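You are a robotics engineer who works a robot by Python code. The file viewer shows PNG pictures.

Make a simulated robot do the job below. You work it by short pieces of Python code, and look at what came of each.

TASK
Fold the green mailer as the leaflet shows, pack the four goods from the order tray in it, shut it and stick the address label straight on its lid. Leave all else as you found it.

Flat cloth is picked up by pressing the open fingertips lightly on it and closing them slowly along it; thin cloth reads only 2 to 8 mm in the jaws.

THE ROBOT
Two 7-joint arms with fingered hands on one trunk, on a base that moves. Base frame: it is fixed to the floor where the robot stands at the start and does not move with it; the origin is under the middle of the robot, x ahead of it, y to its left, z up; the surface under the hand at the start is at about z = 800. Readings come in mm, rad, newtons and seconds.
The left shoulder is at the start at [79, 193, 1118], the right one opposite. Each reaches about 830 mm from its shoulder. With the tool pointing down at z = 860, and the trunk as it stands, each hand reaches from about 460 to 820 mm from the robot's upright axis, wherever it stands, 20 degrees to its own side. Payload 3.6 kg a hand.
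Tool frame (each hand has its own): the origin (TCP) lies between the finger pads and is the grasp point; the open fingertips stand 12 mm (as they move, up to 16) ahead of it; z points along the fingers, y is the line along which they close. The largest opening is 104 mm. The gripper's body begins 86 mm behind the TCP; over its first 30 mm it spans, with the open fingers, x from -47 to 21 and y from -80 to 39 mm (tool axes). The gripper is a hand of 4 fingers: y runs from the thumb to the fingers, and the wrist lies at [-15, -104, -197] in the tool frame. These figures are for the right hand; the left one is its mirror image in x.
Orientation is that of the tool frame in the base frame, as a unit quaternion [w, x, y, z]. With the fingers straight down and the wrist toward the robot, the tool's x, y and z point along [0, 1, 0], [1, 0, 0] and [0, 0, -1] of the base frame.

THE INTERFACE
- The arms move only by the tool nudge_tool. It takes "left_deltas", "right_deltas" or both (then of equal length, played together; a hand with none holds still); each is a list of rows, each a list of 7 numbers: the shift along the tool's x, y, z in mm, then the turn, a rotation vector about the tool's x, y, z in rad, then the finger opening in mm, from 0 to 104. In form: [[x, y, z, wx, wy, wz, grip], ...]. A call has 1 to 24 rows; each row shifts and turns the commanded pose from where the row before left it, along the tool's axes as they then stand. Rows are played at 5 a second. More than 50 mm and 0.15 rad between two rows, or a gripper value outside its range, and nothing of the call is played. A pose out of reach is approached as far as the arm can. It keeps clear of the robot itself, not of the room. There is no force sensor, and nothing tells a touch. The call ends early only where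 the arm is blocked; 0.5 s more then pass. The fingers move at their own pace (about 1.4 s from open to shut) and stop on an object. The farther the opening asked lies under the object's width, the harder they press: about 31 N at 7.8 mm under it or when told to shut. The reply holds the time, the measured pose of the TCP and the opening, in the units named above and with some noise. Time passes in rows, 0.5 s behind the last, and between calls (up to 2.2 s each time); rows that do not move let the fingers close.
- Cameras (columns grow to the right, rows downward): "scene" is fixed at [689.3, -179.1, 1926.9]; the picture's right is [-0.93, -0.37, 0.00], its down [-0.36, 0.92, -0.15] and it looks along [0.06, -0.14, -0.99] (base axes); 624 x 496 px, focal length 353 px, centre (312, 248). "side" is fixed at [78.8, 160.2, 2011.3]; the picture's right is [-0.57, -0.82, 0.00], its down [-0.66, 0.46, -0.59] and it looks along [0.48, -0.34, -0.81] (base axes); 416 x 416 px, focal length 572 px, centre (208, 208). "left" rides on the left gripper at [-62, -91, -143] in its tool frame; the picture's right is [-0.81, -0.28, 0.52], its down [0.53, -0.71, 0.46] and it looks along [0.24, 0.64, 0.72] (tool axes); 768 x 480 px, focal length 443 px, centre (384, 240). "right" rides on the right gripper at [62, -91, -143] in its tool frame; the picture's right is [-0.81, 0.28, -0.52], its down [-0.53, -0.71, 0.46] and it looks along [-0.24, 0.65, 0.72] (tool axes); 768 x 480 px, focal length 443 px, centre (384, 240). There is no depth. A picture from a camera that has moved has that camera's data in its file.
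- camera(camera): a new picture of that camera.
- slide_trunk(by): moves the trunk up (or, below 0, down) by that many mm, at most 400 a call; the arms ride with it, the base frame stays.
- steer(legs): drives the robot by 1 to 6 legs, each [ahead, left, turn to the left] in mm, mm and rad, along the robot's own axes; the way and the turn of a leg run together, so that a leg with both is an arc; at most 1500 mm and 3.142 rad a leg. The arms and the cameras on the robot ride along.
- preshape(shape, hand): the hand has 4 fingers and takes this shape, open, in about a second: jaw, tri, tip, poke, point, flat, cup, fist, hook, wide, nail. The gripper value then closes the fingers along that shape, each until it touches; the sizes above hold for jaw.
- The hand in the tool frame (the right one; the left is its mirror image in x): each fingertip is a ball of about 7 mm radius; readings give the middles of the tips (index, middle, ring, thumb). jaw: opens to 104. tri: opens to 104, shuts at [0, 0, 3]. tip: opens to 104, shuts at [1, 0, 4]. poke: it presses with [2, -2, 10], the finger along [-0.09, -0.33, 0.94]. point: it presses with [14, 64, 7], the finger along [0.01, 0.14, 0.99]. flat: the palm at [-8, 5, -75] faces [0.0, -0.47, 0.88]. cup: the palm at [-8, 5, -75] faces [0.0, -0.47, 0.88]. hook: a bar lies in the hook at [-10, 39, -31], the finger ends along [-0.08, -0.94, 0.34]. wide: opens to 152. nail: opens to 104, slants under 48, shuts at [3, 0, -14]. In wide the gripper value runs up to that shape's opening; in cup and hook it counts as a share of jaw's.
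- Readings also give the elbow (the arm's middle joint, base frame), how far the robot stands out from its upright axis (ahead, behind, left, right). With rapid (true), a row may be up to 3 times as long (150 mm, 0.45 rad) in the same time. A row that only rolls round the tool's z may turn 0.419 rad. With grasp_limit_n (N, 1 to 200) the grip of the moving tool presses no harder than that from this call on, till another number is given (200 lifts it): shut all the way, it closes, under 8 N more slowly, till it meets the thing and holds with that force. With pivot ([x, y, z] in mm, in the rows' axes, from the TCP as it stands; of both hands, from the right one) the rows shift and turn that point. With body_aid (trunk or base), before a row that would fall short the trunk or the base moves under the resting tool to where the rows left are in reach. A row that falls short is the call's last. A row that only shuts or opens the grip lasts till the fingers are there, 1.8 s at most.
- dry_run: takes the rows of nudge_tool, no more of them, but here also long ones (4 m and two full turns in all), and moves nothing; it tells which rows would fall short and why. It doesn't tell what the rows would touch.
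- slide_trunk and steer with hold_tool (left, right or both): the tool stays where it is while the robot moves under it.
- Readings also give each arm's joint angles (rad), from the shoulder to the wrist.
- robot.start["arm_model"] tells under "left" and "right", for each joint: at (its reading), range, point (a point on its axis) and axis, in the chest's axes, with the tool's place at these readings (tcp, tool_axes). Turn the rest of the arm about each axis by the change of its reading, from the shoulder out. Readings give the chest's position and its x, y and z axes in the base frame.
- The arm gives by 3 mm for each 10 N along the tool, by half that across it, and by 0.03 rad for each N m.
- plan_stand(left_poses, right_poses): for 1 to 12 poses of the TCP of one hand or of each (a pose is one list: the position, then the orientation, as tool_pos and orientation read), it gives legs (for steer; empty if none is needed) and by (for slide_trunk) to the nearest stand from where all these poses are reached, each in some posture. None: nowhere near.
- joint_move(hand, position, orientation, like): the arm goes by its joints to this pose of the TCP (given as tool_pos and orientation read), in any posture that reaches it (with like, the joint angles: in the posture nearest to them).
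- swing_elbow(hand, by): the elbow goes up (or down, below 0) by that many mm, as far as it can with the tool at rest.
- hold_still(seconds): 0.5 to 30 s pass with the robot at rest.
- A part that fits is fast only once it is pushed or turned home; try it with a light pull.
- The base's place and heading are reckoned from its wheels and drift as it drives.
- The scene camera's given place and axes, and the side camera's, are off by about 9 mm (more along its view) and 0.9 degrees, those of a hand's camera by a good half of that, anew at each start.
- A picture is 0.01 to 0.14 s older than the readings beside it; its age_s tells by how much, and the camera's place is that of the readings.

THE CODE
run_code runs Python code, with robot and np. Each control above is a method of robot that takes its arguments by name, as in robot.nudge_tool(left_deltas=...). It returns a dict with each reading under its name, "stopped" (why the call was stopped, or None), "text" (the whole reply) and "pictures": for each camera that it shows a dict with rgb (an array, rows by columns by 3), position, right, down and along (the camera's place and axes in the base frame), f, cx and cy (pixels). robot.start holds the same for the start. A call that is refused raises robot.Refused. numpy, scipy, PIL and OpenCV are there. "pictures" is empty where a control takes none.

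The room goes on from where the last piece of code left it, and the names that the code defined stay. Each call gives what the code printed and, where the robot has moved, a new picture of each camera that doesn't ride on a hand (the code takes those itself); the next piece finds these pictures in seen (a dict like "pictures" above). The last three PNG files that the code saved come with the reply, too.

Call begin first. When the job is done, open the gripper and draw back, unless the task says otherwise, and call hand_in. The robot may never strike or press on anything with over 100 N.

Request:
begin()

```text
The code runs in /workdir/runs/start0.
time: 0.0
left_tool_pos: [473.7, 110.1, 998.1]
left_orientation: [0.001, 0.708, 0.706, 0.001]
left_width: 103.9
left_shape: jaw
left_fingertips: [[-5.9, 58.0, 3.5], [11.0, 58.5, 3.8], [27.7, 60.1, -0.4], [0.5, -59.0, 2.0]]
left_joint angles: [1.85, 0.726, -0.962, 2.267, 1.002, -1.892, 1.237]
left_elbow: [323.5, 382.4, 1065.6]
right_tool_pos: [504.9, -270.6, 1071.2]
right_orientation: [0.0, 0.707, 0.707, 0.001]
right_width: 103.3
right_shape: jaw
right_fingertips: [[6.0, 57.9, 3.2], [-11.7, 58.7, 4.1], [-28.3, 59.2, 0.3], [0.0, -59.1, 1.7]]
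right_joint angles: [1.768, 1.005, -0.565, 2.026, -1.967, 1.84, -2.431]
right_elbow: [256.9, -450.0, 1077.5]
trunk travel left (down, up): [-350.0, 186.0]
robot x, y, heading: [-2.6, -0.7, -0.005]
stands out: [582.0, 273.0, 456.0, 526.0]
chest position: [62.4, 0.2, 1128.3]
chest axes: [[0.8515, 0.0, -0.5243], [0.0, 1.0, 0.0], [0.5243, 0.0, 0.8515]]
at 0 s; pictures: scene, side
```

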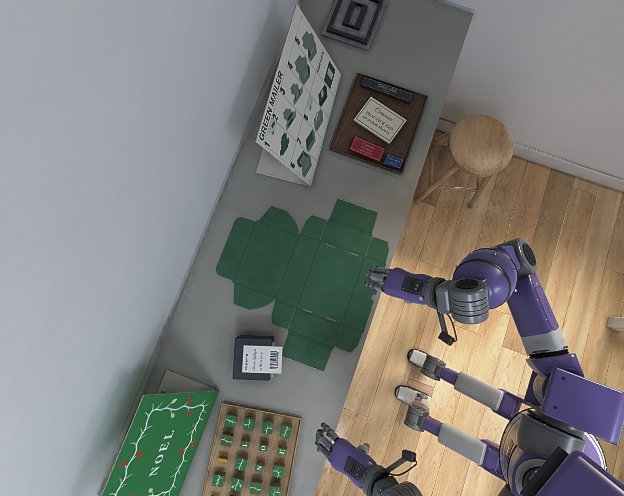

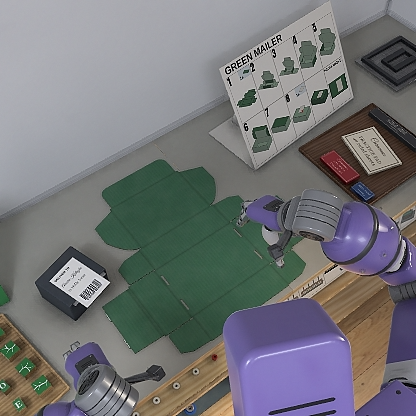

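```python
import numpy as np, cv2, json
from PIL import Image
print(robot.start.keys())
print(robot.start['arm_model'])
def save(p,name,scale=1,crop=None):
    im=Image.fromarray(np.asarray(p['rgb']).astype(np.uint8))
    if crop: im=im.crop(crop)
    if scale!=1: im=im.resize((int(im.width*scale),int(im.height*scale)),Image.LANCZOS)
    im.save(name)
for c in ['left','right']:
    r=robot.camera(camera=c)
    print(r['text'])
    save(r['pictures'][c],c+'.png',1.5)
save(robot.start['pictures']['side'],'side.png',3)
print({k:v for k,v in robot.start['pictures']['side'].items() if k!='rgb'})
print({k:v for k,v in robot.start['pictures']['scene'].items() if k!='rgb'})
```

```text
dict_keys(['stopped', 'text', 'time', 'left_tool_pos', 'left_orientation', 'left_width', 'left_shape', 'left_fingertips', 'left_joint angles', 'left_elbow', 'right_tool_pos', 'right_orientation', 'right_width', 'right_shape', 'right_fingertips', 'right_joint angles', 'right_elbow', 'trunk travel left (down, up)', 'robot x, y, heading', 'stands out', 'chest position', 'chest axes', 'pictures', 'arm_model'])
{'left': {'at': [1.84935, 0.72571, -0.96168, 2.26771, 1.00182, -1.89246, 1.23726], 'range': [[-1.15192, 2.96706], [-0.40143, 2.56563], [-2.56563, 2.56563], [0.03491, 2.51327], [-2.86234, 2.86234], [-2.00713, 2.00713], [-3.00197, 3.00197]], 'point': [[20.0, 124.6, 0.0], [20.0, 192.6, 0.0], [87.3, 254.7, 19.2], [255.1, 381.8, 84.6], [261.3, 302.5, 139.5], [225.9, 127.0, 218.8], [277.1, 127.0, 198.7]], 'axis': [[0.0, -1.0, 0.0], [-0.2749, 0.0, 0.9615], [-0.7192, -0.6637, -0.2056], [0.5905, -0.428, -0.6842], [0.181, 0.8964, -0.4045], [-0.3445, -0.3275, -0.8798], [-0.9312, -0.0001, 0.3646]], 'slides': [False, False, False, False, False, False, False], 'tcp': [418.2, 112.0, 105.5], 'tool_axes': [[-0.0001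, 1.0, -0.0001], [0.8516, 0.0001, 0.5243], [0.5243, 0.0, -0.8516]]}, 'right': {'at': [1.76872, 1.00583, -0.56636, 2.02598, -1.96681, 1.83905, -2.43072], 'range': [[-1.15192, 2.96706], [-0.40143, 2.56563], [-2.56563, 2.56563], [0.03491, 2.51327], [-2.86234, 2.86234], [-2.00713, 2.00713], [-3.00197, 3.00197]], 'point': [[20.0, -124.6, 0.0], [20.0, -192.6, 0.0], [69.1, -271.7, 9.9], [191.9, -447.7, 59.6], [211.0, -408.2, 145.7], [214.7, -284.9, 297.8], [266.0, -284.9, 277.8]], 'axis': [[0.0, -1.0, 0.0], [0.1967, 0.0, -0.9805], [0.525, -0.8446, 0.1053], [-0.8043, -0.4519, 0.3859], [0.0191, 0.6294, 0.7769], [-0.2376, 0.7576, -0.6079], [0.9314, 0.0, -0.3641]], 'slides': [False, False, False, False, False, False, False], 'tcp': [407.1, -269.9, 184.7], 'tool_axes': [[-0.0001, 1.0, -0.0002], [0.8513, 0.0002, 0.5247], [0.5247, -0.0001, -0.8513]]}}
taken
taken
{'position': array([  78.8,  160.2, 2011.3]), 'right': array([-0.5742, -0.8187,  0.    ]), 'down': array([-0.66  ,  0.463 , -0.5916]), 'along': array([ 0.4843, -0.3397, -0.8062]), 'f': 571.5, 'cx': 208.0, 'cy': 208.0, 'age_s': 0.015}
{'position': array([ 689.3, -179.1, 1926.9]), 'right': array([-0.9309, -0.3654,  0.    ]), 'down': array([-0.3612,  0.9202, -0.1508]), 'along': array([ 0.0551, -0.1404, -0.9886]), 'f': 352.8, 'cx': 312.0, 'cy': 248.0, 'age_s': 0.046}
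at 0 s; pictures: left.png, right.png, side.png
```

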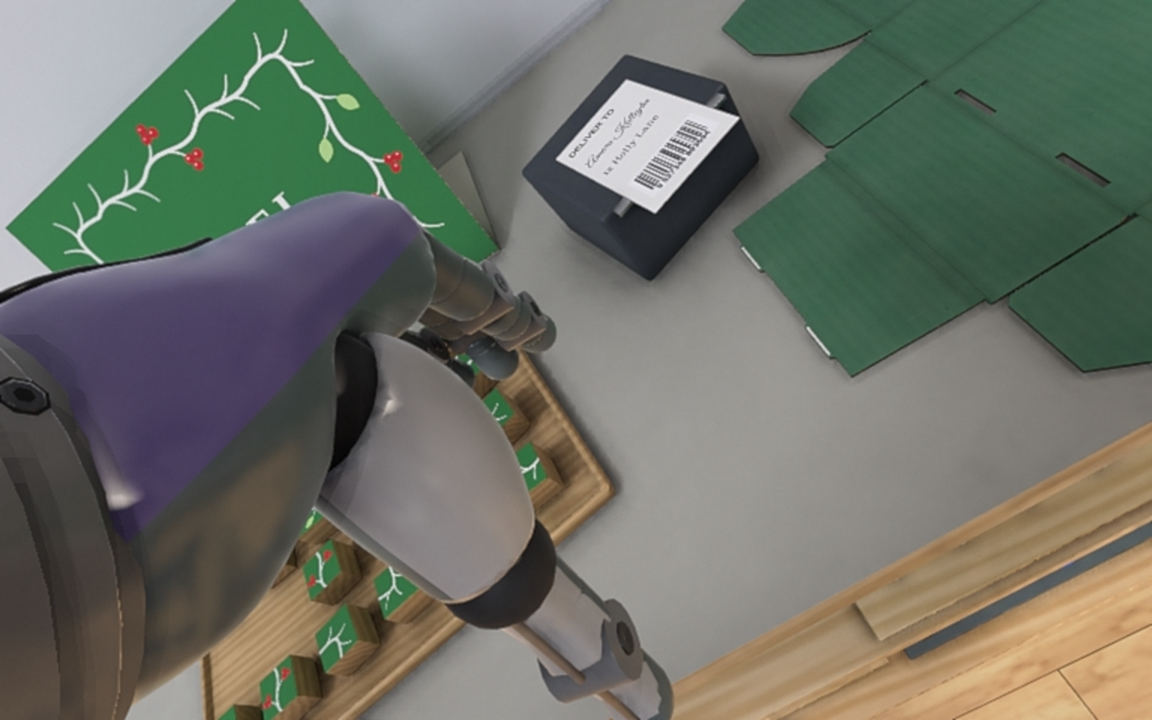

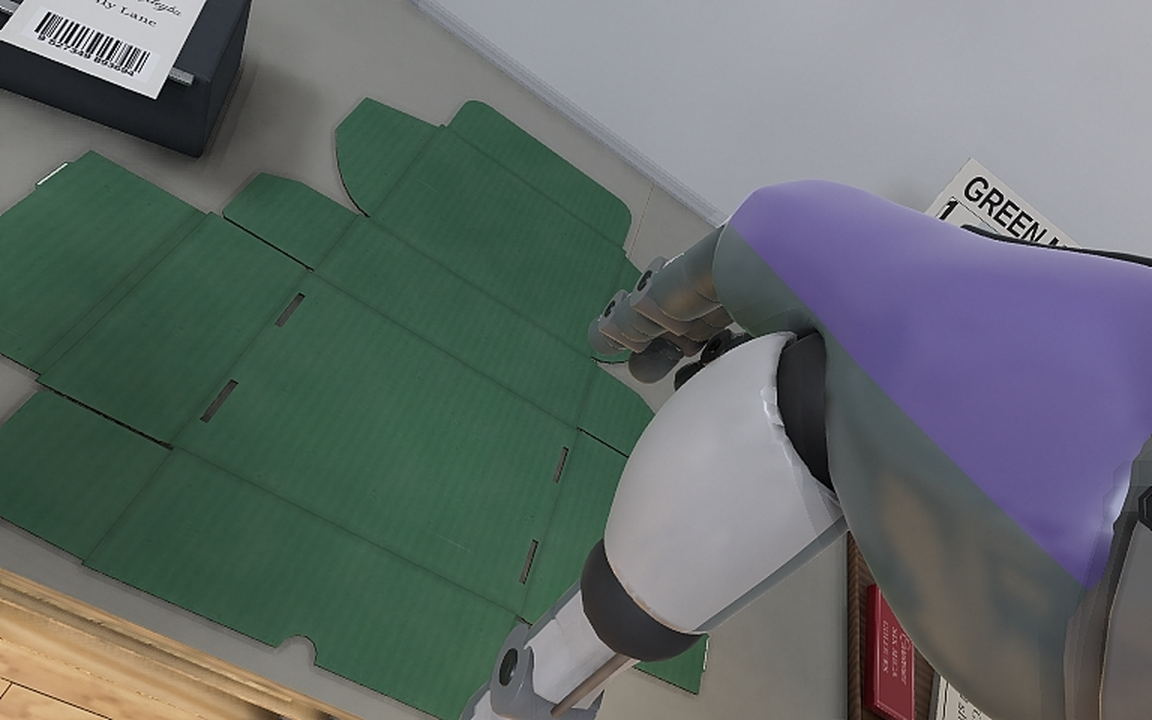

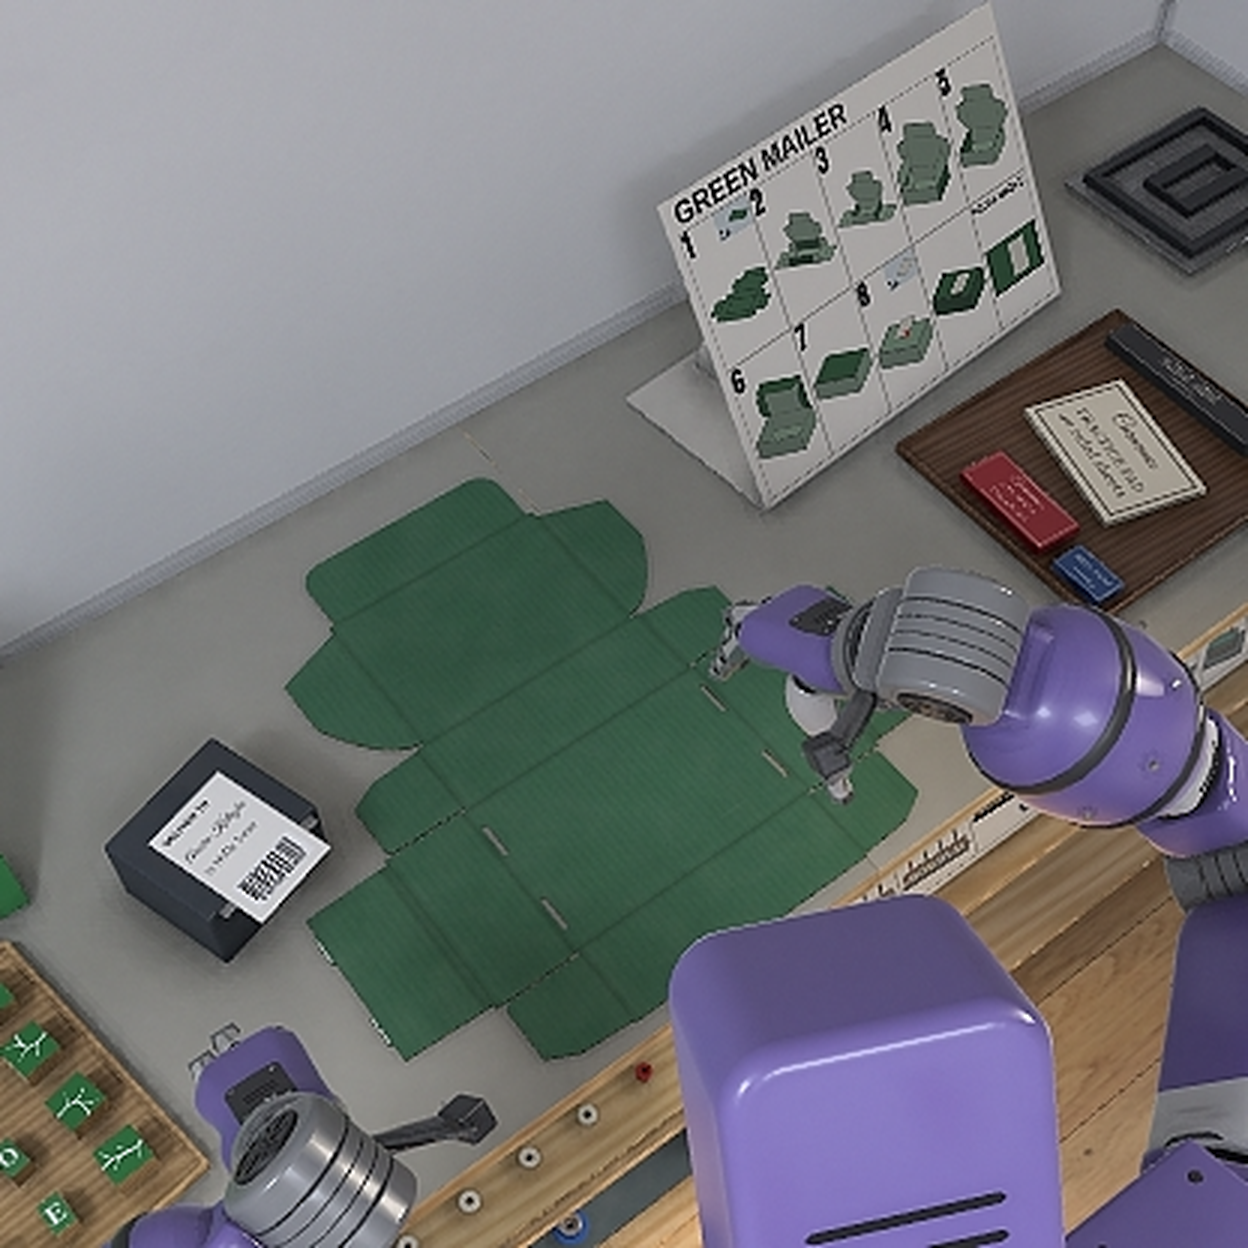

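```python
from scipy.spatial.transform import Rotation as Rot, Slerp
np.set_printoptions(precision=3,suppress=True,linewidth=160)
def q2R(q): return Rot.from_quat([q[1],q[2],q[3],q[0]]).as_matrix()
def R2q(R):
    q=Rot.from_matrix(R).as_quat(); return [float(q[3]),float(q[0]),float(q[1]),float(q[2])]
def ray(p,u,v):
    d=np.array(p['along'])+np.array(p['right'])*(u-p['cx'])/p['f']+np.array(p['down'])*(v-p['cy'])/p['f']
    return np.array(p['position'],float),d/np.linalg.norm(d)
def onz(p,u,v,z=800):
    o,d=ray(p,u,v); return o+d*(z-o[2])/d[2]
def proj(p,X):
    d=np.array(X,float)-np.array(p['position'])
    z=d@np.array(p['along'])
    return np.array([p['cx']+p['f']*(d@np.array(p['right']))/z,p['cy']+p['f']*(d@np.array(p['down']))/z])
def tri(*obs):
    A=np.zeros((3,3));b=np.zeros(3)
    for p,u,v in obs:
        o,d=ray(p,u,v);M=np.eye(3)-np.outer(d,d);A+=M;b+=M@o
    X=np.linalg.solve(A,b)
    return X,[np.round(proj(p,X)-[u,v],1) for p,u,v in obs]
sc=robot.start['pictures']['scene']; sd=robot.start['pictures']['side']
print('leaflet TL',tri((sc,256,141),(sd,657/3,205/3)))
print('leaflet BL',tri((sc,309,186),(sd,768/3,506/3)))
print('leaflet BR',tri((sc,341,75),(sd,1060/3,292/3)))
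print('leaflet TR',tri((sc,298,4),(sd,990/3,2/3)))
def ortho(p,x0,x1,y0,y1,z,s=2):
    # picture with +x up, +y left
    xs=np.arange(x1,x0,-1/s); ys=np.arange(y1,y0,-1/s)
    X,Y=np.meshgrid(xs,ys,indexing='ij')
    P=np.stack([X,Y,np.full_like(X,z)],-1)-np.array(p['position'])
    zz=P@np.array(p['along'])
    u=p['cx']+p['f']*(P@np.array(p['right']))/zz; v=p['cy']+p['f']*(P@np.array(p['down']))/zz
    u[zz<=0]=-10
    return cv2.remap(np.asarray(p['rgb']).astype(np.uint8),(u-0.5).astype(np.float32),(v-0.5).astype(np.float32),cv2.INTER_CUBIC)
def orthosave(p,name,x0,x1,y0,y1,z,s=2,g=50):
    im=ortho(p,x0,x1,y0,y1,z,s).copy()
    for x in range(int(np.ceil(x0/g))*g,int(x1)+1,g):
        r=int((x1-x)*s); cv2.line(im,(0,r),(12,r),(255,255,0),1); cv2.putText(im,str(x),(14,r+4),0,0.4,(255,255,0),1)
        for y in range(int(np.ceil(y0/g))*g,int(y1)+1,g):
            cv2.circle(im,(int((y1-y)*s),r),1,(255,255,0),-1)
    for y in range(int(np.ceil(y0/g))*g,int(y1)+1,g):
        c=int((y1-y)*s); cv2.line(im,(c,0),(c,12),(255,255,0),1); cv2.putText(im,str(y),(c-12,24),0,0.4,(255,255,0),1)
    Image.fromarray(im).save(name)
orthosave(sc,'o1.png',300,1100,-1100,600,800,0.9,100)
orthosave(sd,'o2.png',400,1050,-800,300,800,1.3,50)
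```

```text
leaflet TL (array([ 970.582, -501.249, 1080.781]), [array([-0.7,  0.7]), array([ 1. , -0.2])])
leaflet BL (array([ 835.09 , -528.367,  810.195]), [array([ 0.5, -0.5]), array([-0.8,  0.2])])
leaflet BR (array([ 875.638, -927.366,  829.009]), [array([ 0.4, -0.4]), array([-0.5,  0.3])])
leaflet TR (array([1011.413, -898.032, 1093.493]), [array([ 0.1, -0.1]), array([-0.1,  0.1])])
at 0 s; pictures: o1.png, o2.png
```

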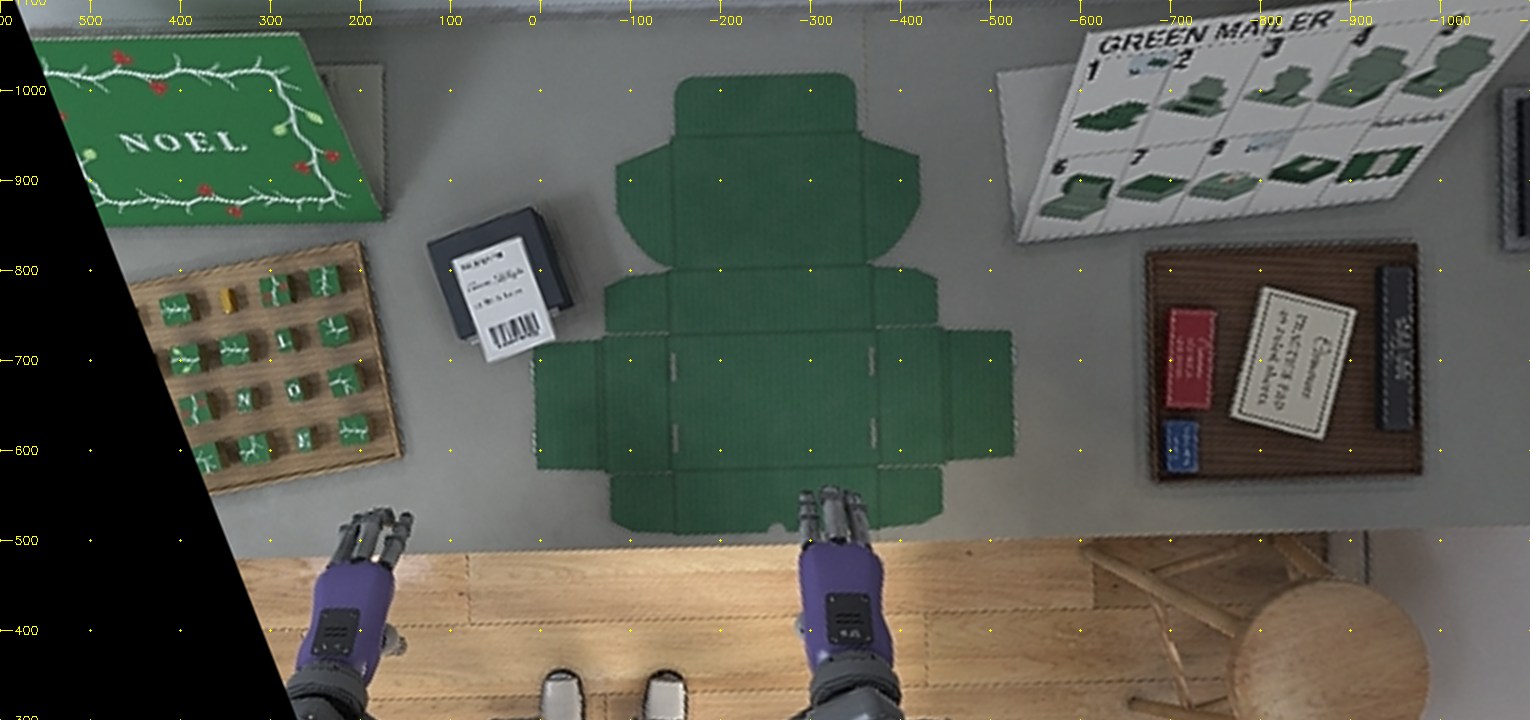

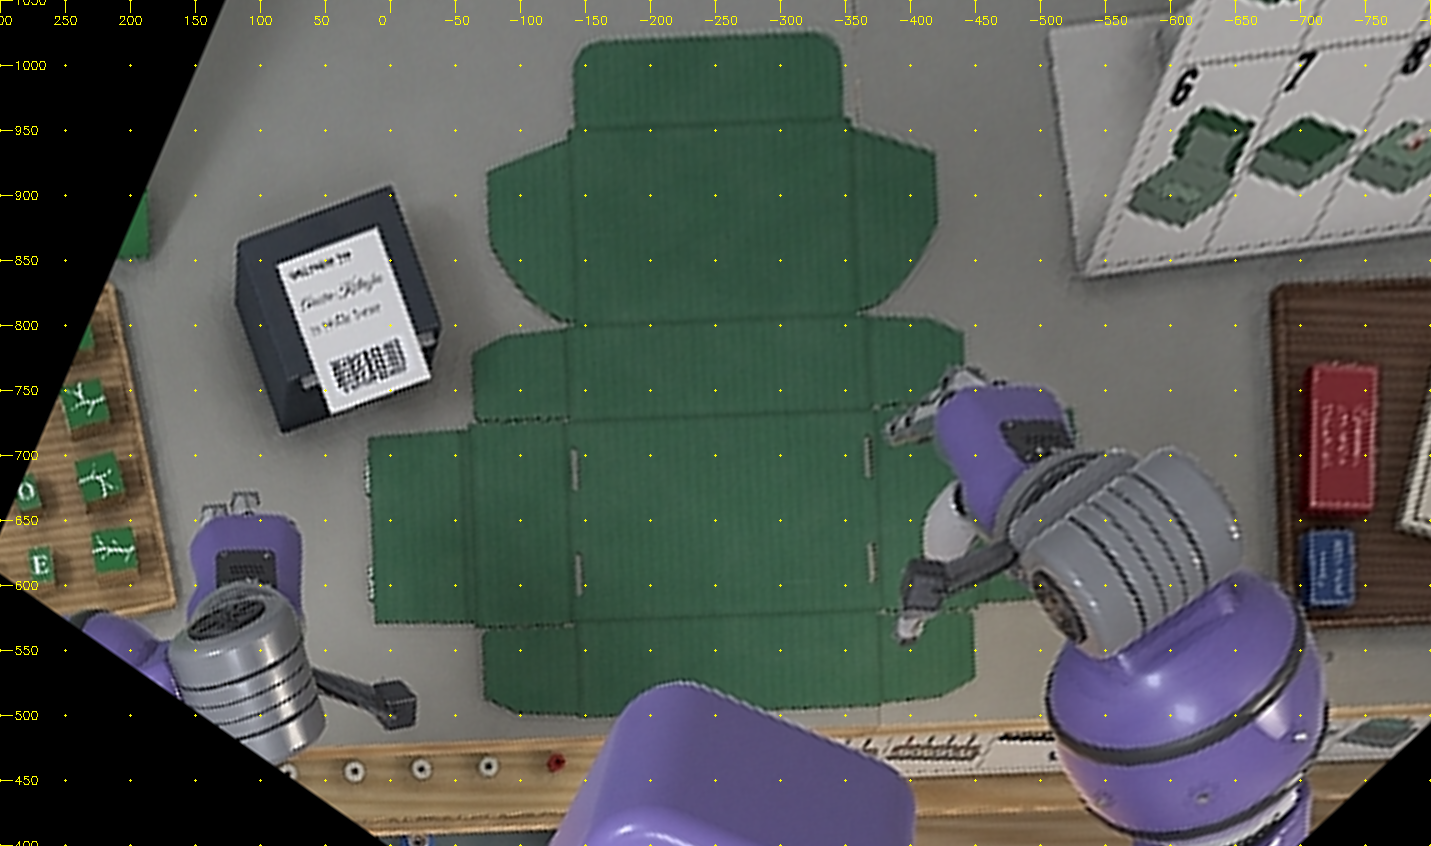

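```python
S={'last':robot.start}
CMD={}
def upd(r):
    S['last']=r; return r
def meas(h):
    r=S['last']; return np.array(r[h+'_tool_pos'],float), q2R(r[h+'_orientation'])
def sync(h=None):
    for k in ([h] if h else ['left','right']):
        p,R=meas(k); g=CMD[k][2] if k in CMD else 104
        CMD[k]=[p,R,g]
sync()
def interp(a,b,n):
    (p0,R0,g0),(p1,R1,g1)=a,b
    rv=Rot.from_matrix(R0.T@R1).as_rotvec()
    return [[p0+(p1-p0)*i/n,R0@Rot.from_rotvec(rv*i/n).as_matrix(),g1] for i in range(1,n+1)]
def nsteps(a,b,mm,rad):
    d=np.linalg.norm(b[0]-a[0]); w=np.linalg.norm(Rot.from_matrix(a[1].T@b[1]).as_rotvec())
    return max(1,int(np.ceil(d/mm-1e-6)),int(np.ceil(w/rad-1e-6)))
def torows(a,poses):
    rows=[];p,R=a[0],a[1]
    for P,Q,g in poses:
        rows.append([float(x) for x in R.T@(P-p)]+[float(x) for x in Rot.from_matrix(R.T@Q).as_rotvec()]+[float(g)])
        p,R=P,Q
    return rows
def fill(h,w,prev):
    if w is None: return [prev[0].copy(),prev[1].copy(),prev[2]]
    w=list(w)+[None]*(3-len(w))
    return [prev[0].copy() if w[0] is None else np.array(w[0],float), prev[1].copy() if w[1] is None else np.array(w[1]), prev[2] if w[2] is None else w[2]]
def stat(hs=('left','right')):
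    r=S['last']
    for h in hs:
        p,R=meas(h)
        e=p-CMD[h][0]; w=Rot.from_matrix(R@CMD[h][1].T).as_rotvec()
        print(h,'pos',p.round(1),'err',e.round(1),'rot err',w.round(3),'w',r[h+'_width'],r[h+'_shape'],'elbow',r[h+'_elbow'],'q',r[h+'_joint angles'])
def path(L=None,Rr=None,mm=30,rad=0.12,quiet=False,dry=False,**kw):
    # L,Rr: lists of waypoints (pos,R,grip); equal length if both are given
    W={h:w for h,w in (('left',L),('right',Rr)) if w is not None}
    n=max(len(w) for w in W.values())
    cur={h:CMD[h] for h in W}; poses={h:[] for h in W}
    for i in range(n):
        nxt={h:fill(h,W[h][i] if i<len(W[h]) else None,cur[h]) for h in W}
        k=max(nsteps(cur[h],nxt[h],mm,rad) for h in W)
        for h in W: poses[h]+=interp(cur[h],nxt[h],k)
        cur=nxt
    N=len(next(iter(poses.values())))
    if dry:
        args={h+'_deltas':torows(CMD[h],poses[h][:24]) for h in W}
        r=robot.dry_run(**args); print(r['text']); return r
    for s in range(0,N,24):
        args={h+'_deltas':torows(CMD[h],poses[h][s:s+24]) for h in W}
        r=upd(robot.nudge_tool(**args,**kw))
        for h in W: CMD[h]=poses[h][s:s+24][-1]
        if r['stopped']:
            print('STOPPED',r['stopped']); print(r['text'][:600]); stat(W.keys())
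            for h in W: sync(h)
            return False
    if not quiet: stat(W.keys())
    return True
def go(h,p=None,R=None,g=None,**kw):
    return path(**{('L' if h=='left' else 'Rr'):[(p,R,g)]},**kw)
def dry(h,wps):
    return path(**{('L' if h=='left' else 'Rr'):wps},mm=1500,rad=3,dry=True)
RD=np.array([[0,1,0],[1,0,0],[0,0,-1.]]).T
def Rx(d): return Rot.from_euler('x',d,degrees=True).as_matrix()
def Ry(d): return Rot.from_euler('y',d,degrees=True).as_matrix()
def Rz(d): return Rot.from_euler('z',d,degrees=True).as_matrix()
PIC={}
def cam(c,name=None,scale=1.5,crop=None,key=None):
    r=robot.camera(camera=c); p=r['pictures'][c]; PIC[key or c]=p
    if name!='': save(p,name or c+'.png',scale,crop)
    return p
r=upd(robot.steer(legs=[[0,-255,0]])); print(r['text']); sync()
```

```text
time: 2.8
left_tool_pos: [474.5, -150.1, 998.6]
left_orientation: [0.001, 0.707, 0.707, 0.001]
left_width: 103.9
left_shape: jaw
left_fingertips: [[-5.9, 58.0, 3.5], [11.0, 58.5, 3.8], [27.7, 60.1, -0.4], [0.5, -59.0, 2.0]]
left_joint angles: [1.85, 0.726, -0.962, 2.267, 1.002, -1.892, 1.237]
left_elbow: [325.7, 122.0, 1065.4]
right_tool_pos: [507.7, -530.6, 1071.7]
right_orientation: [0.0, 0.706, 0.708, 0.001]
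right_width: 103.3
right_shape: jaw
right_fingertips: [[6.0, 57.9, 3.2], [-11.7, 58.7, 4.1], [-28.3, 59.2, 0.3], [0.0, -59.1, 1.7]]
right_joint angles: [1.768, 1.005, -0.565, 2.026, -1.967, 1.84, -2.431]
right_elbow: [263.1, -708.2, 1077.4]
trunk travel left (down, up): [-350.0, 186.0]
robot x, y, heading: [4.0, -264.5, 0.0]
stands out: [582.0, 273.0, 456.0, 527.0]
chest position: [63.9, -261.6, 1127.5]
chest axes: [[0.8515, 0.0015, -0.5243], [-0.0017, 1.0, 0.0001], [0.5243, 0.0008, 0.8515]]
at 3 s; pictures: scene, side
```

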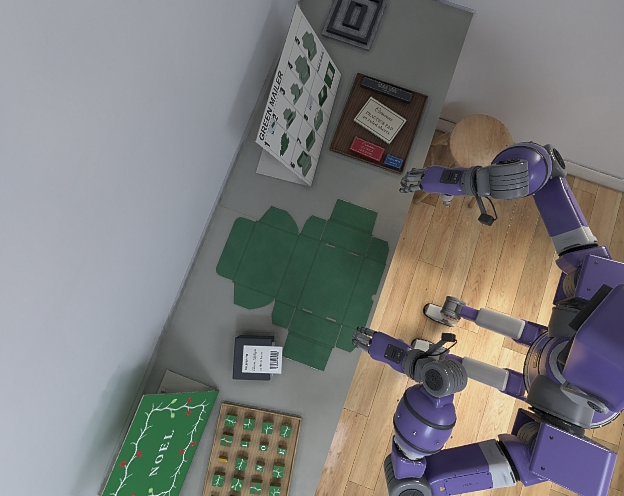

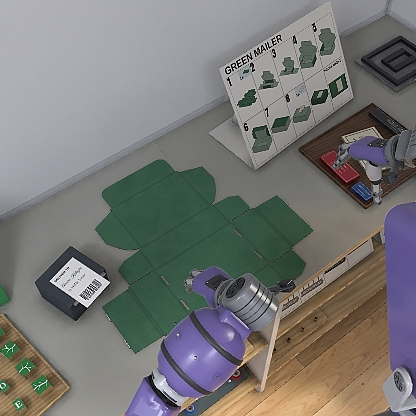

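```python
R=Ry(-30)@RD
dry('right',[((700,-740,1050),R)])
go('right',(700,-740,1050),R)
p=cam('right','a.png',2)
```

```text
right hand would fall short: row 1 (row 1: joint 7 at its end (1 is at the shoulder); short by 19.0 mm and 0.035 rad; another posture of the arm reaches the last pose; with body_aid the robot looks for a place from which the rows are in reach)
right fingertips at the last pose, as now bent (base frame): [[752.0, -734.0, 1076.0], [753.0, -751.0, 1076.0], [751.0, -768.0, 1080.0], [650.0, -740.0, 1019.0]]
right pos [ 697.3 -734.2 1050.2] err [-2.7  5.8  0.2] rot err [-0.003  0.012 -0.01 ] w 103.7 jaw elbow [218.3, -734.1, 1155.7] q [2.442, 1.185, -1.864, 1.25, -1.581, 0.459, -3.012]
at 6 s; pictures: scene, side, a.png
```

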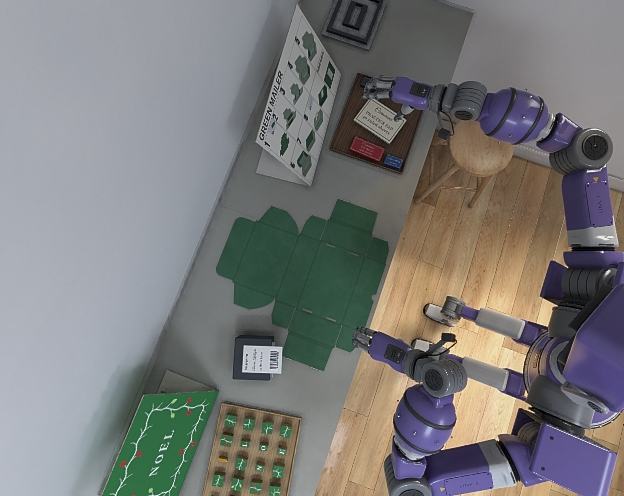

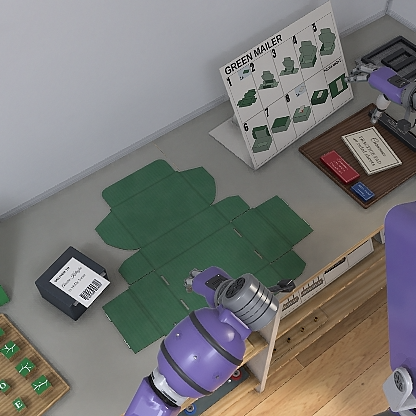

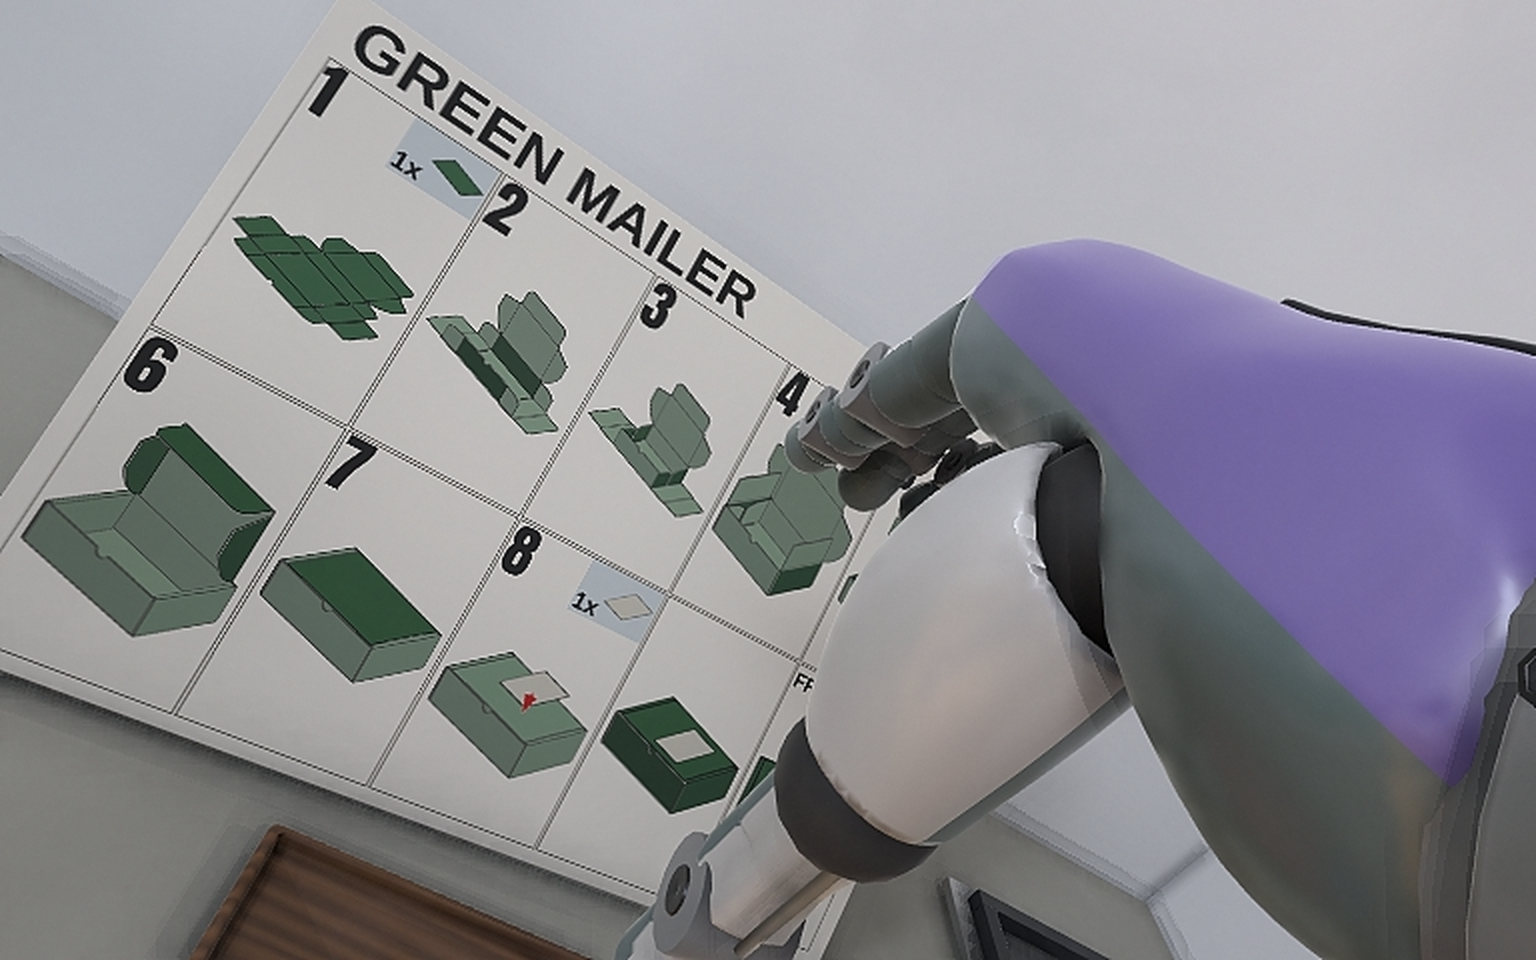

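```python
AM=robot.start['arm_model']
def fk_chest(h,q):
    m=AM[h]; T=np.eye(4); pts=[]
    for i in range(7):
        a=np.array(m['axis'][i]);a=a/np.linalg.norm(a); p=np.array(m['point'][i])
        pts.append(T[:3,:3]@p+T[:3,3])
        Ri=Rot.from_rotvec(a*(q[i]-m['at'][i])).as_matrix()
        Ti=np.eye(4);Ti[:3,:3]=Ri;Ti[:3,3]=p-Ri@p
        T=T@Ti
    return T[:3,:3]@np.array(m['tcp'])+T[:3,3], T[:3,:3]@np.array(m['tool_axes']).T, np.array(pts)
def chest():
    r=S['last']; return np.array(r['chest position']), np.array(r['chest axes']).T
def fk(h,q,ch=None):
    c,C=ch or chest(); p,R,pts=fk_chest(h,q)
    return c+C@p, C@R, (C@pts.T).T+c
from scipy.optimize import least_squares
def ik(h,p,R,q0,ch=None,margin=0.05,w=0.5):
    rg=np.array(AM[h]['range']); lo=rg[:,0]+margin; hi=rg[:,1]-margin
    q0=np.clip(q0,lo+1e-3,hi-1e-3)
    def f(q):
        P,Q,_=fk(h,q,ch)
        return np.r_[P-p,200*Rot.from_matrix(Q@R.T).as_rotvec(),w*(q-q0)]
    s=least_squares(f,q0,bounds=(lo,hi),max_nfev=60)
    e=f(s.x); return s.x,np.linalg.norm(e[:3]),np.linalg.norm(e[3:6])/200
def Q(h): return np.array(S['last'][h+'_joint angles'])
for h in ['left','right']:
    P,Qm,pts=fk(h,Q(h)); print(P,meas(h)[0]); print(pts)
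print(fk('right',Q('left'))[0])
R=Rz(-18)@Ry(-30)@RD
q,e1,e2=ik('right',np.array([690,-790,1060.]),R,np.array([2.4,1.2,-1.8,1.25,1.5,-0.5,0.1])); print(q,e1,e2)
```

```text
[ 475.442 -148.777  996.998] [ 474.6 -149.9  998.5]
[[  80.637 -136.872 1116.422]
 [  80.528  -68.872 1116.422]
 [ 147.688   -6.503 1097.6  ]
 [ 324.434  121.253 1065.505]
 [ 358.857   41.954 1108.726]
 [ 371.071 -133.755 1194.289]
 [ 404.128 -133.735 1150.325]]
[ 696.545 -732.948 1047.701] [ 697.3 -734.2 1050.2]
[[  81.035 -386.072 1116.422]
 [  81.144 -454.072 1116.422]
 [ 114.673 -540.779 1127.533]
 [ 220.204 -732.401 1153.434]
 [ 313.478 -756.657 1160.514]
 [ 508.882 -746.503 1168.676]
 [ 559.311 -746.886 1146.572]]
[ 475.904 -372.914  997.093]
[ 2.397  1.199 -1.759  1.263  1.023 -0.617  0.681] 0.001552598178456086 1.884585636729655e-05
at 6 s; pictures: none, as the robot has not moved
```

```python
sync('right')
R0=Ry(-30)@RD
go('right',(620,-680,1090),R0)
q,e1,e2=ik('right',np.array([620,-680,1090.]),R0,np.array([2.0,1.0,-1.4,1.7,1.2,-0.9,0.8])); print(q,e1,e2)
r=upd(robot.joint_move(hand='right',position=[620,-680,1090],orientation=R2q(R0),like=[float(x) for x in q])); print(r['text'][:200]); sync('right'); stat()
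```

```text
right pos [ 616.5 -679.4 1088.9] err [-3.5  0.6 -1.1] rot err [-0.003  0.    -0.001] w 103.7 jaw elbow [149.1, -761.2, 1144.0] q [2.587, 1.417, -1.806, 1.742, -1.955, 0.689, -2.62]
[ 2.128  1.404 -1.283  1.726  1.171 -0.763  0.467] 0.0005014240659853916 4.768659017182649e-06
time: 11.5
left_tool_pos: [474.5, -149.9, 998.6]
left_orientation: [0.001, 0.707, 0.707, 0.001]
left_width: 103.9
left_shape: jaw
left_fingertips: [[-5.9, 58.0, 3.5], [11.0, 58.5, 3.8], [27.7, 60.1, -
left pos [ 474.5 -149.9  998.6] err [0.  0.2 0. ] rot err [0. 0. 0.] w 103.9 jaw elbow [326.1, 119.6, 1061.7] q [1.866, 0.723, -0.956, 2.265, 1.014, -1.901, 1.239]
right pos [ 619.1 -680.1 1089. ] err [0. 0. 0.] rot err [0. 0. 0.] w 103.7 jaw elbow [160.2, -757.3, 1125.5] q [2.176, 1.407, -1.323, 1.73, 1.175, -0.763, 0.476]
at 11 s; pictures: scene, side
```

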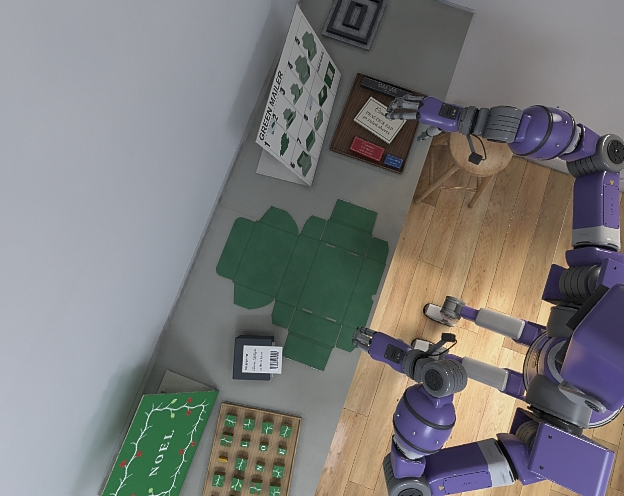

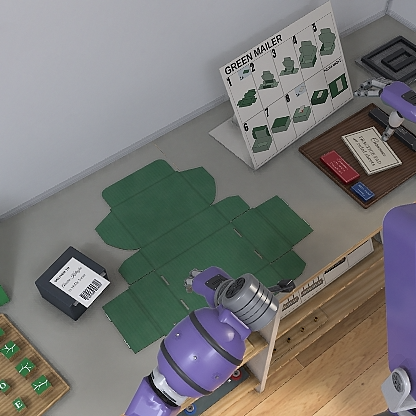

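```python
R=Rz(-15)@Ry(-28)@RD
dry('right',[((740,-860,1040),R)])
go('right',(740,-860,1040),R)
p=cam('right','a.png',2,key='leaf2')
def planeview(p,O,U,V,w,h,s,name):
    a,b=np.meshgrid(np.arange(0,w,1/s),np.arange(0,h,1/s))
    P=np.array(O)+a[...,None]*U+b[...,None]*V-np.array(p['position'])
    zz=P@np.array(p['along'])
    u=p['cx']+p['f']*(P@np.array(p['right']))/zz; v=p['cy']+p['f']*(P@np.array(p['down']))/zz
    im=cv2.remap(np.asarray(p['rgb']).astype(np.uint8),(u-0.5).astype(np.float32),(v-0.5).astype(np.float32),cv2.INTER_CUBIC)
    Image.fromarray(im).save(name)
U=np.array([41,-398,0.]);U/=np.linalg.norm(U); V=np.array([-135,-14,-270.]);V/=np.linalg.norm(V)
planeview(p,np.array([970,-500,1080])-30*U-30*V,U,V,460,360,3,'b.png')
planeview(PIC['right'],np.array([970,-500,1080])-30*U-30*V,U,V,460,360,3,'c.png')
```

```text
right hand would fall short: row 1 (row 1: the arm is stretched; short by 8.0 mm and 0.0 rad; no clear posture reaches the last pose from here; it does with the base 100.0 mm ahead and 0.0 to the left; it does with the tool turned by [-0.419, -0.279, -0.175] rad about the base axes; with body_aid the robot looks for a place from which the rows are in reach)
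right fingertips at the last pose, as now bent (base frame): [[794.0, -867.0, 1066.0], [791.0, -884.0, 1066.0], [785.0, -900.0, 1070.0], [692.0, -847.0, 1012.0]]
right pos [ 738.  -855.6 1042.6] err [-2.   4.4  2.6] rot err [-0.005  0.001  0.008] w 103.7 jaw elbow [325.3, -650.3, 1141.7] q [2.175, 0.766, -1.134, 0.241, 1.566, -0.648, -0.497]
at 14 s; pictures: scene, side, a.png, b.png, c.png
```

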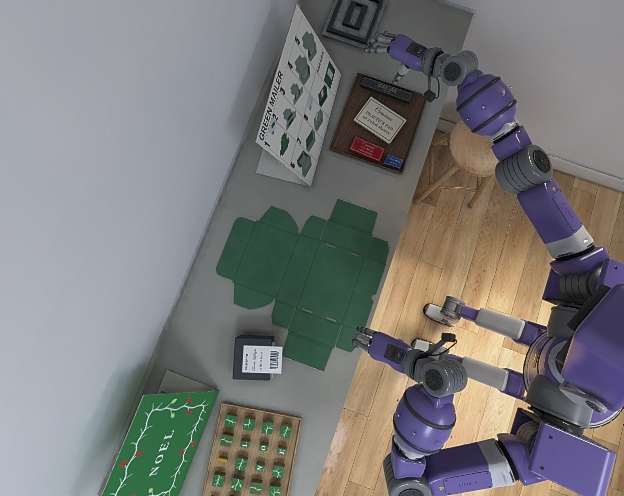

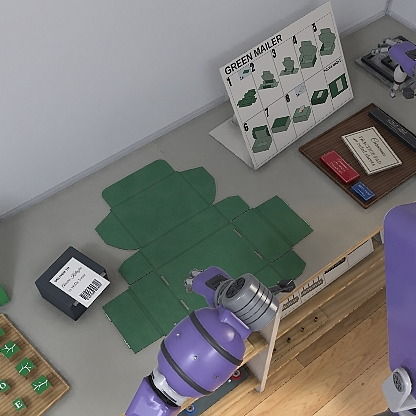

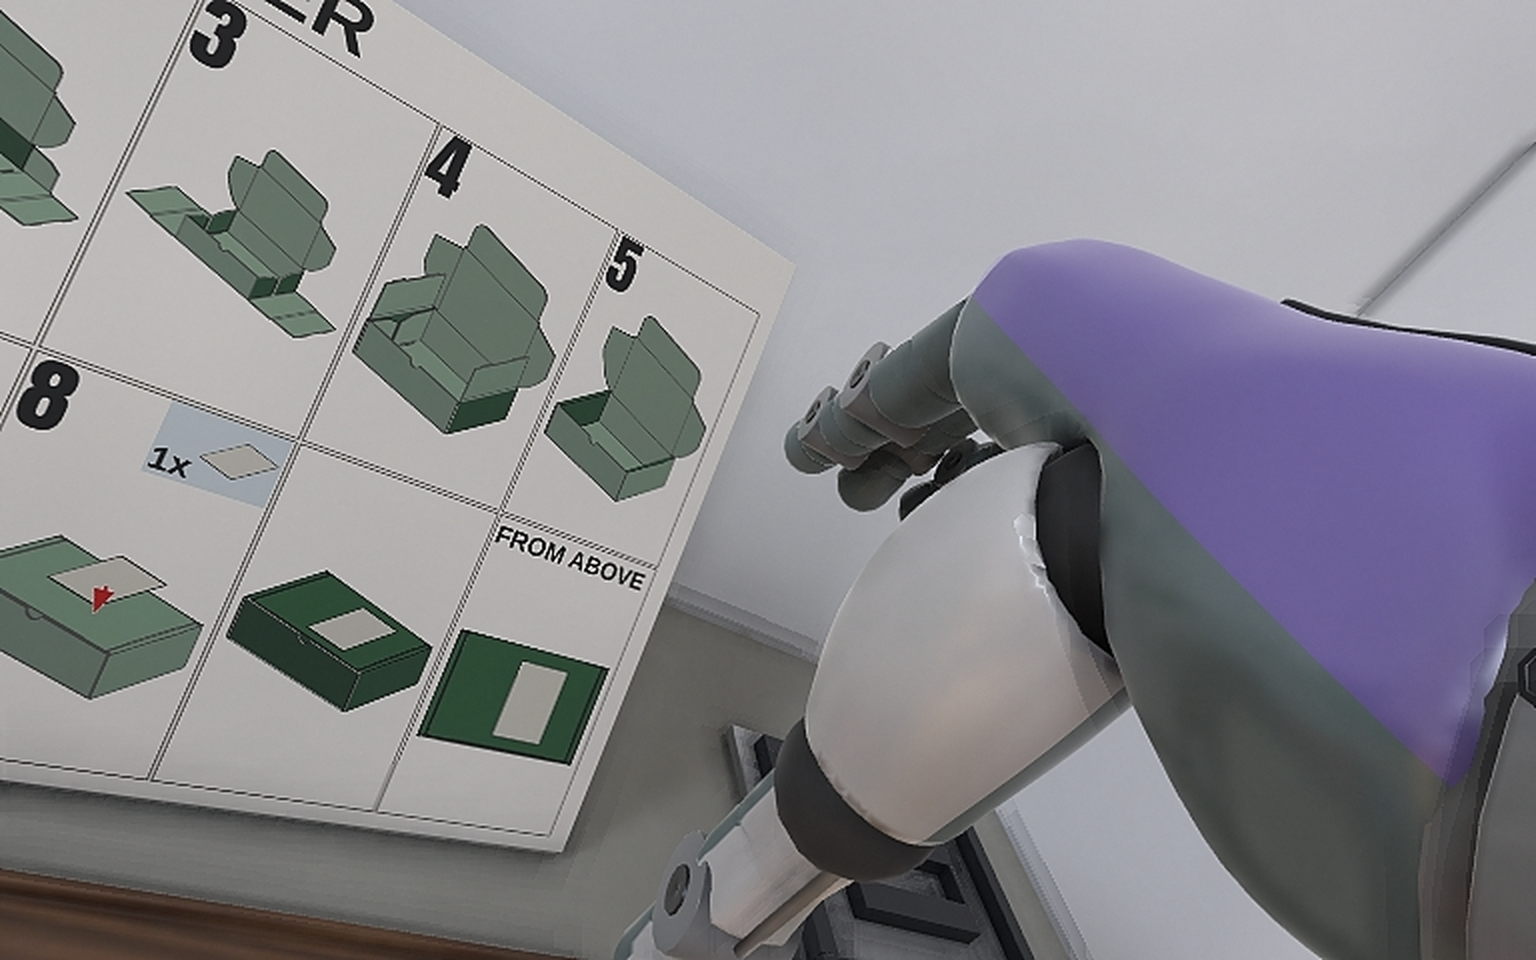

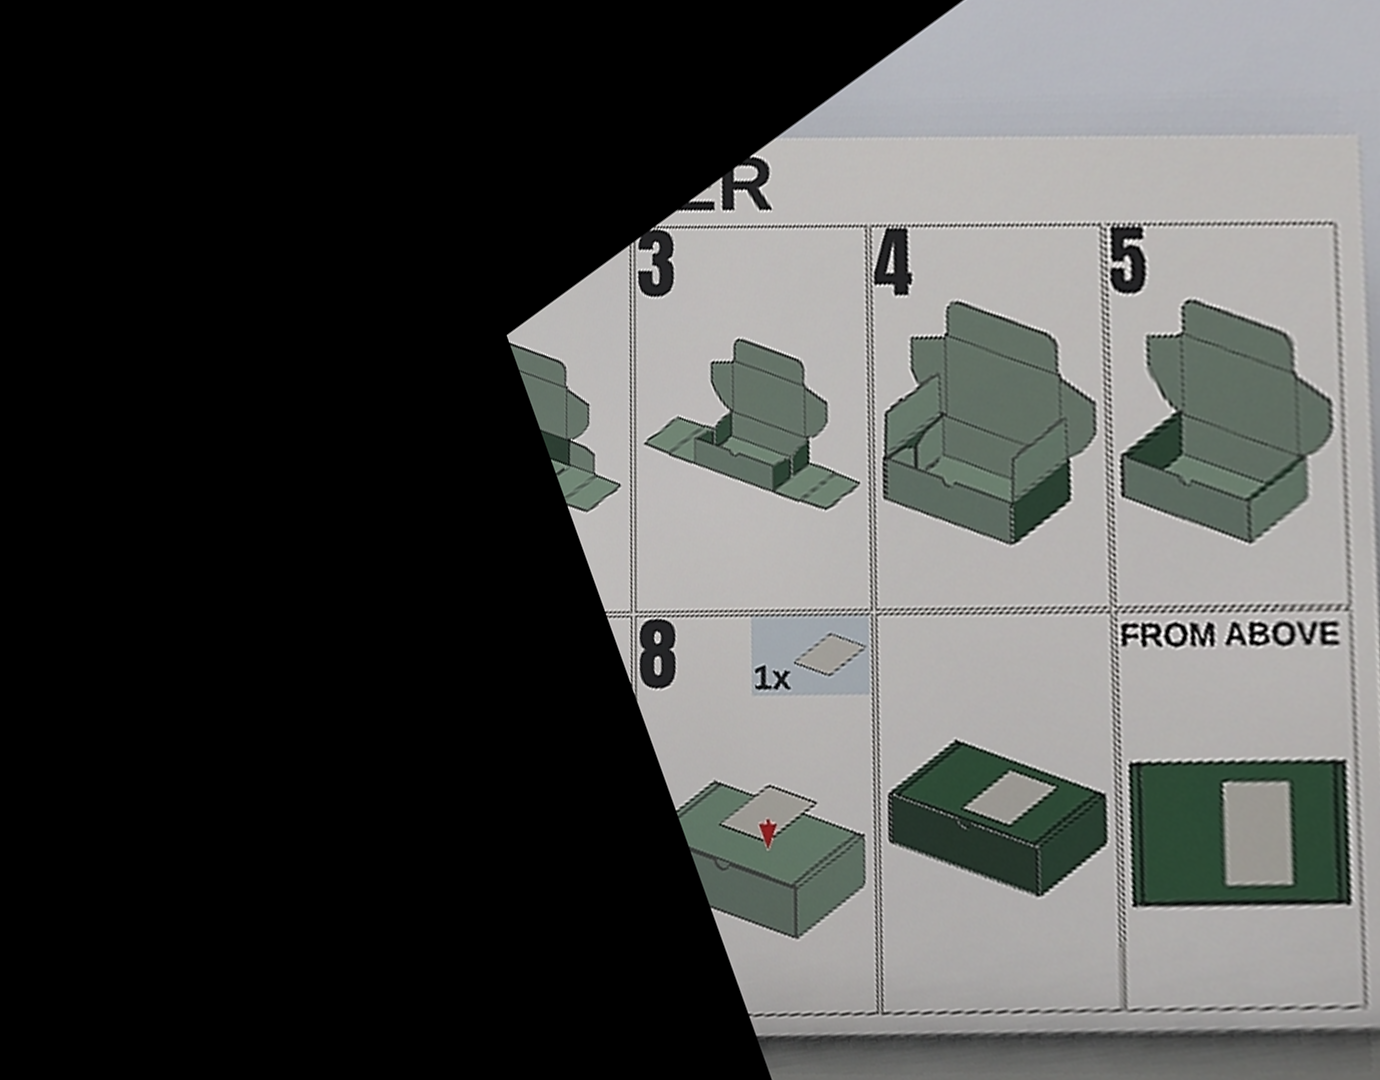

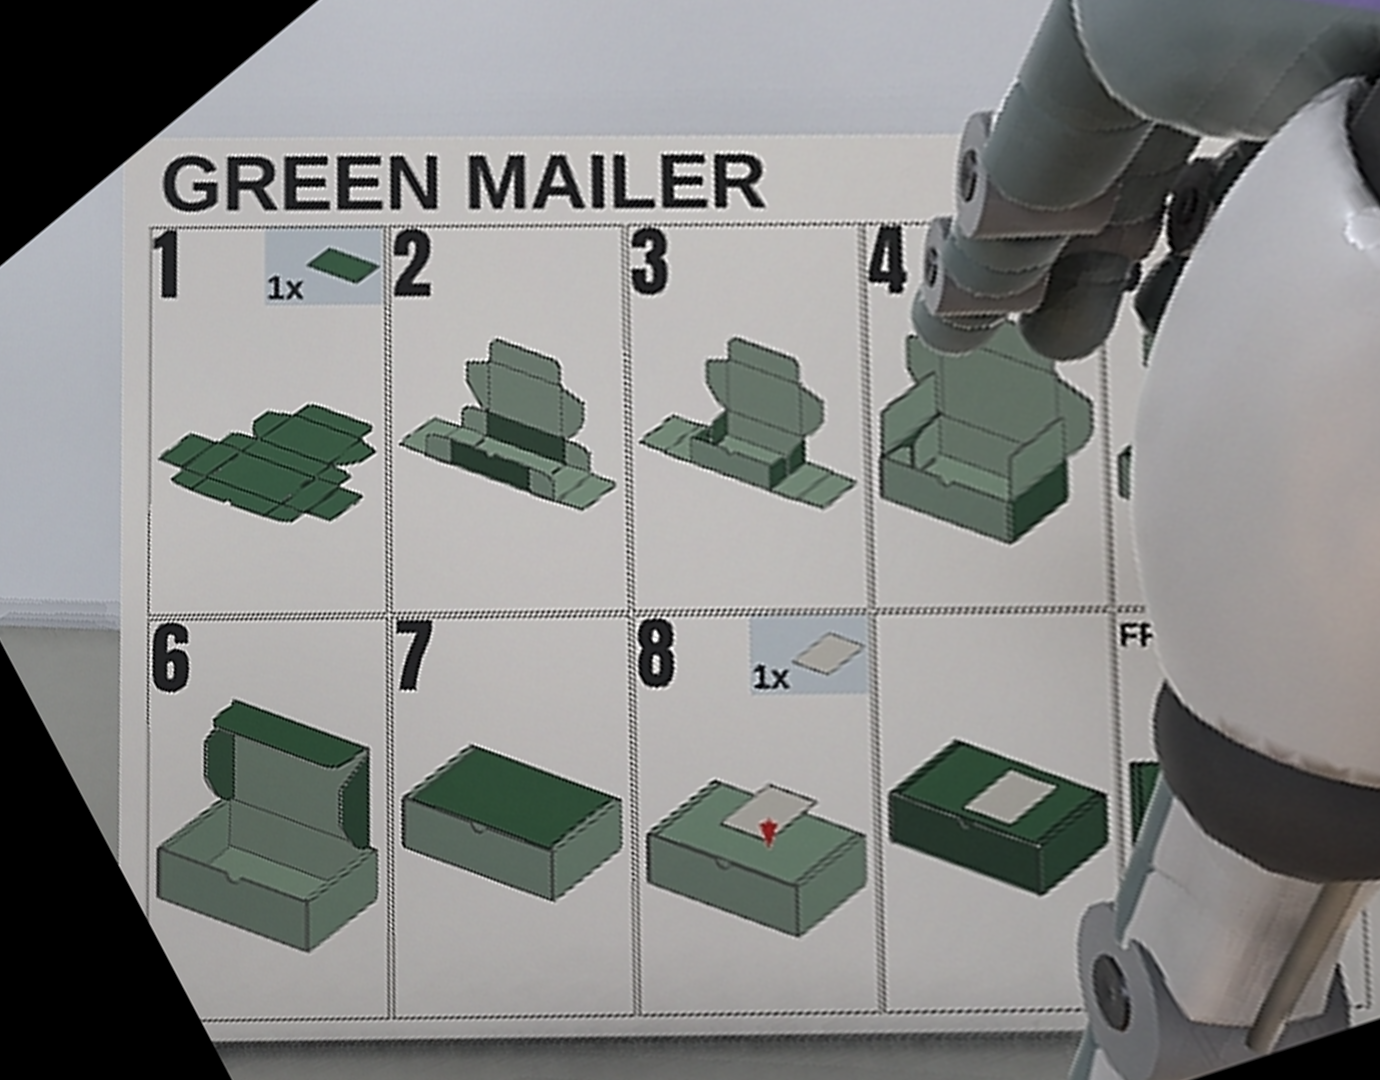

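```python
sync('right')
go('right',(660,-850,1000),Ry(-5)@RD)
p=cam('right','a.png',2,key='tray1')
go('right',(640,-620,1000),Rz(-30)@Ry(0)@RD)
p=cam('right','b.png',2,key='tray2')
go('right',(660,-440,980),RD)
p=cam('right','c.png',2,key='bl1')
```

```text
right pos [ 716.6 -852.8 1030.8] err [56.6 -2.8 30.8] rot err [-0.037 -0.301 -0.188] w 103.7 jaw elbow [334.0, -642.1, 1153.0] q [2.241, 0.717, -1.112, 0.084, 1.6, -0.787, -0.663]
right pos [ 743.6 -622.5 1021.2] err [103.6  -2.5  21.2] rot err [-0.042 -0.301 -0.193] w 103.7 jaw elbow [329.1, -645.5, 1133.4] q [2.222, 0.744, -1.504, 1.161, 0.785, -1.236, 1.271]
right pos [ 801.5 -452.3 1006.7] err [141.5 -12.3  26.7] rot err [-0.041 -0.3   -0.19 ] w 103.7 jaw elbow [379.4, -548.7, 1134.0] q [2.192, 0.407, -1.518, 0.916, 0.876, -0.986, 0.887]
at 19 s; pictures: scene, side, a.png, b.png, c.png
```

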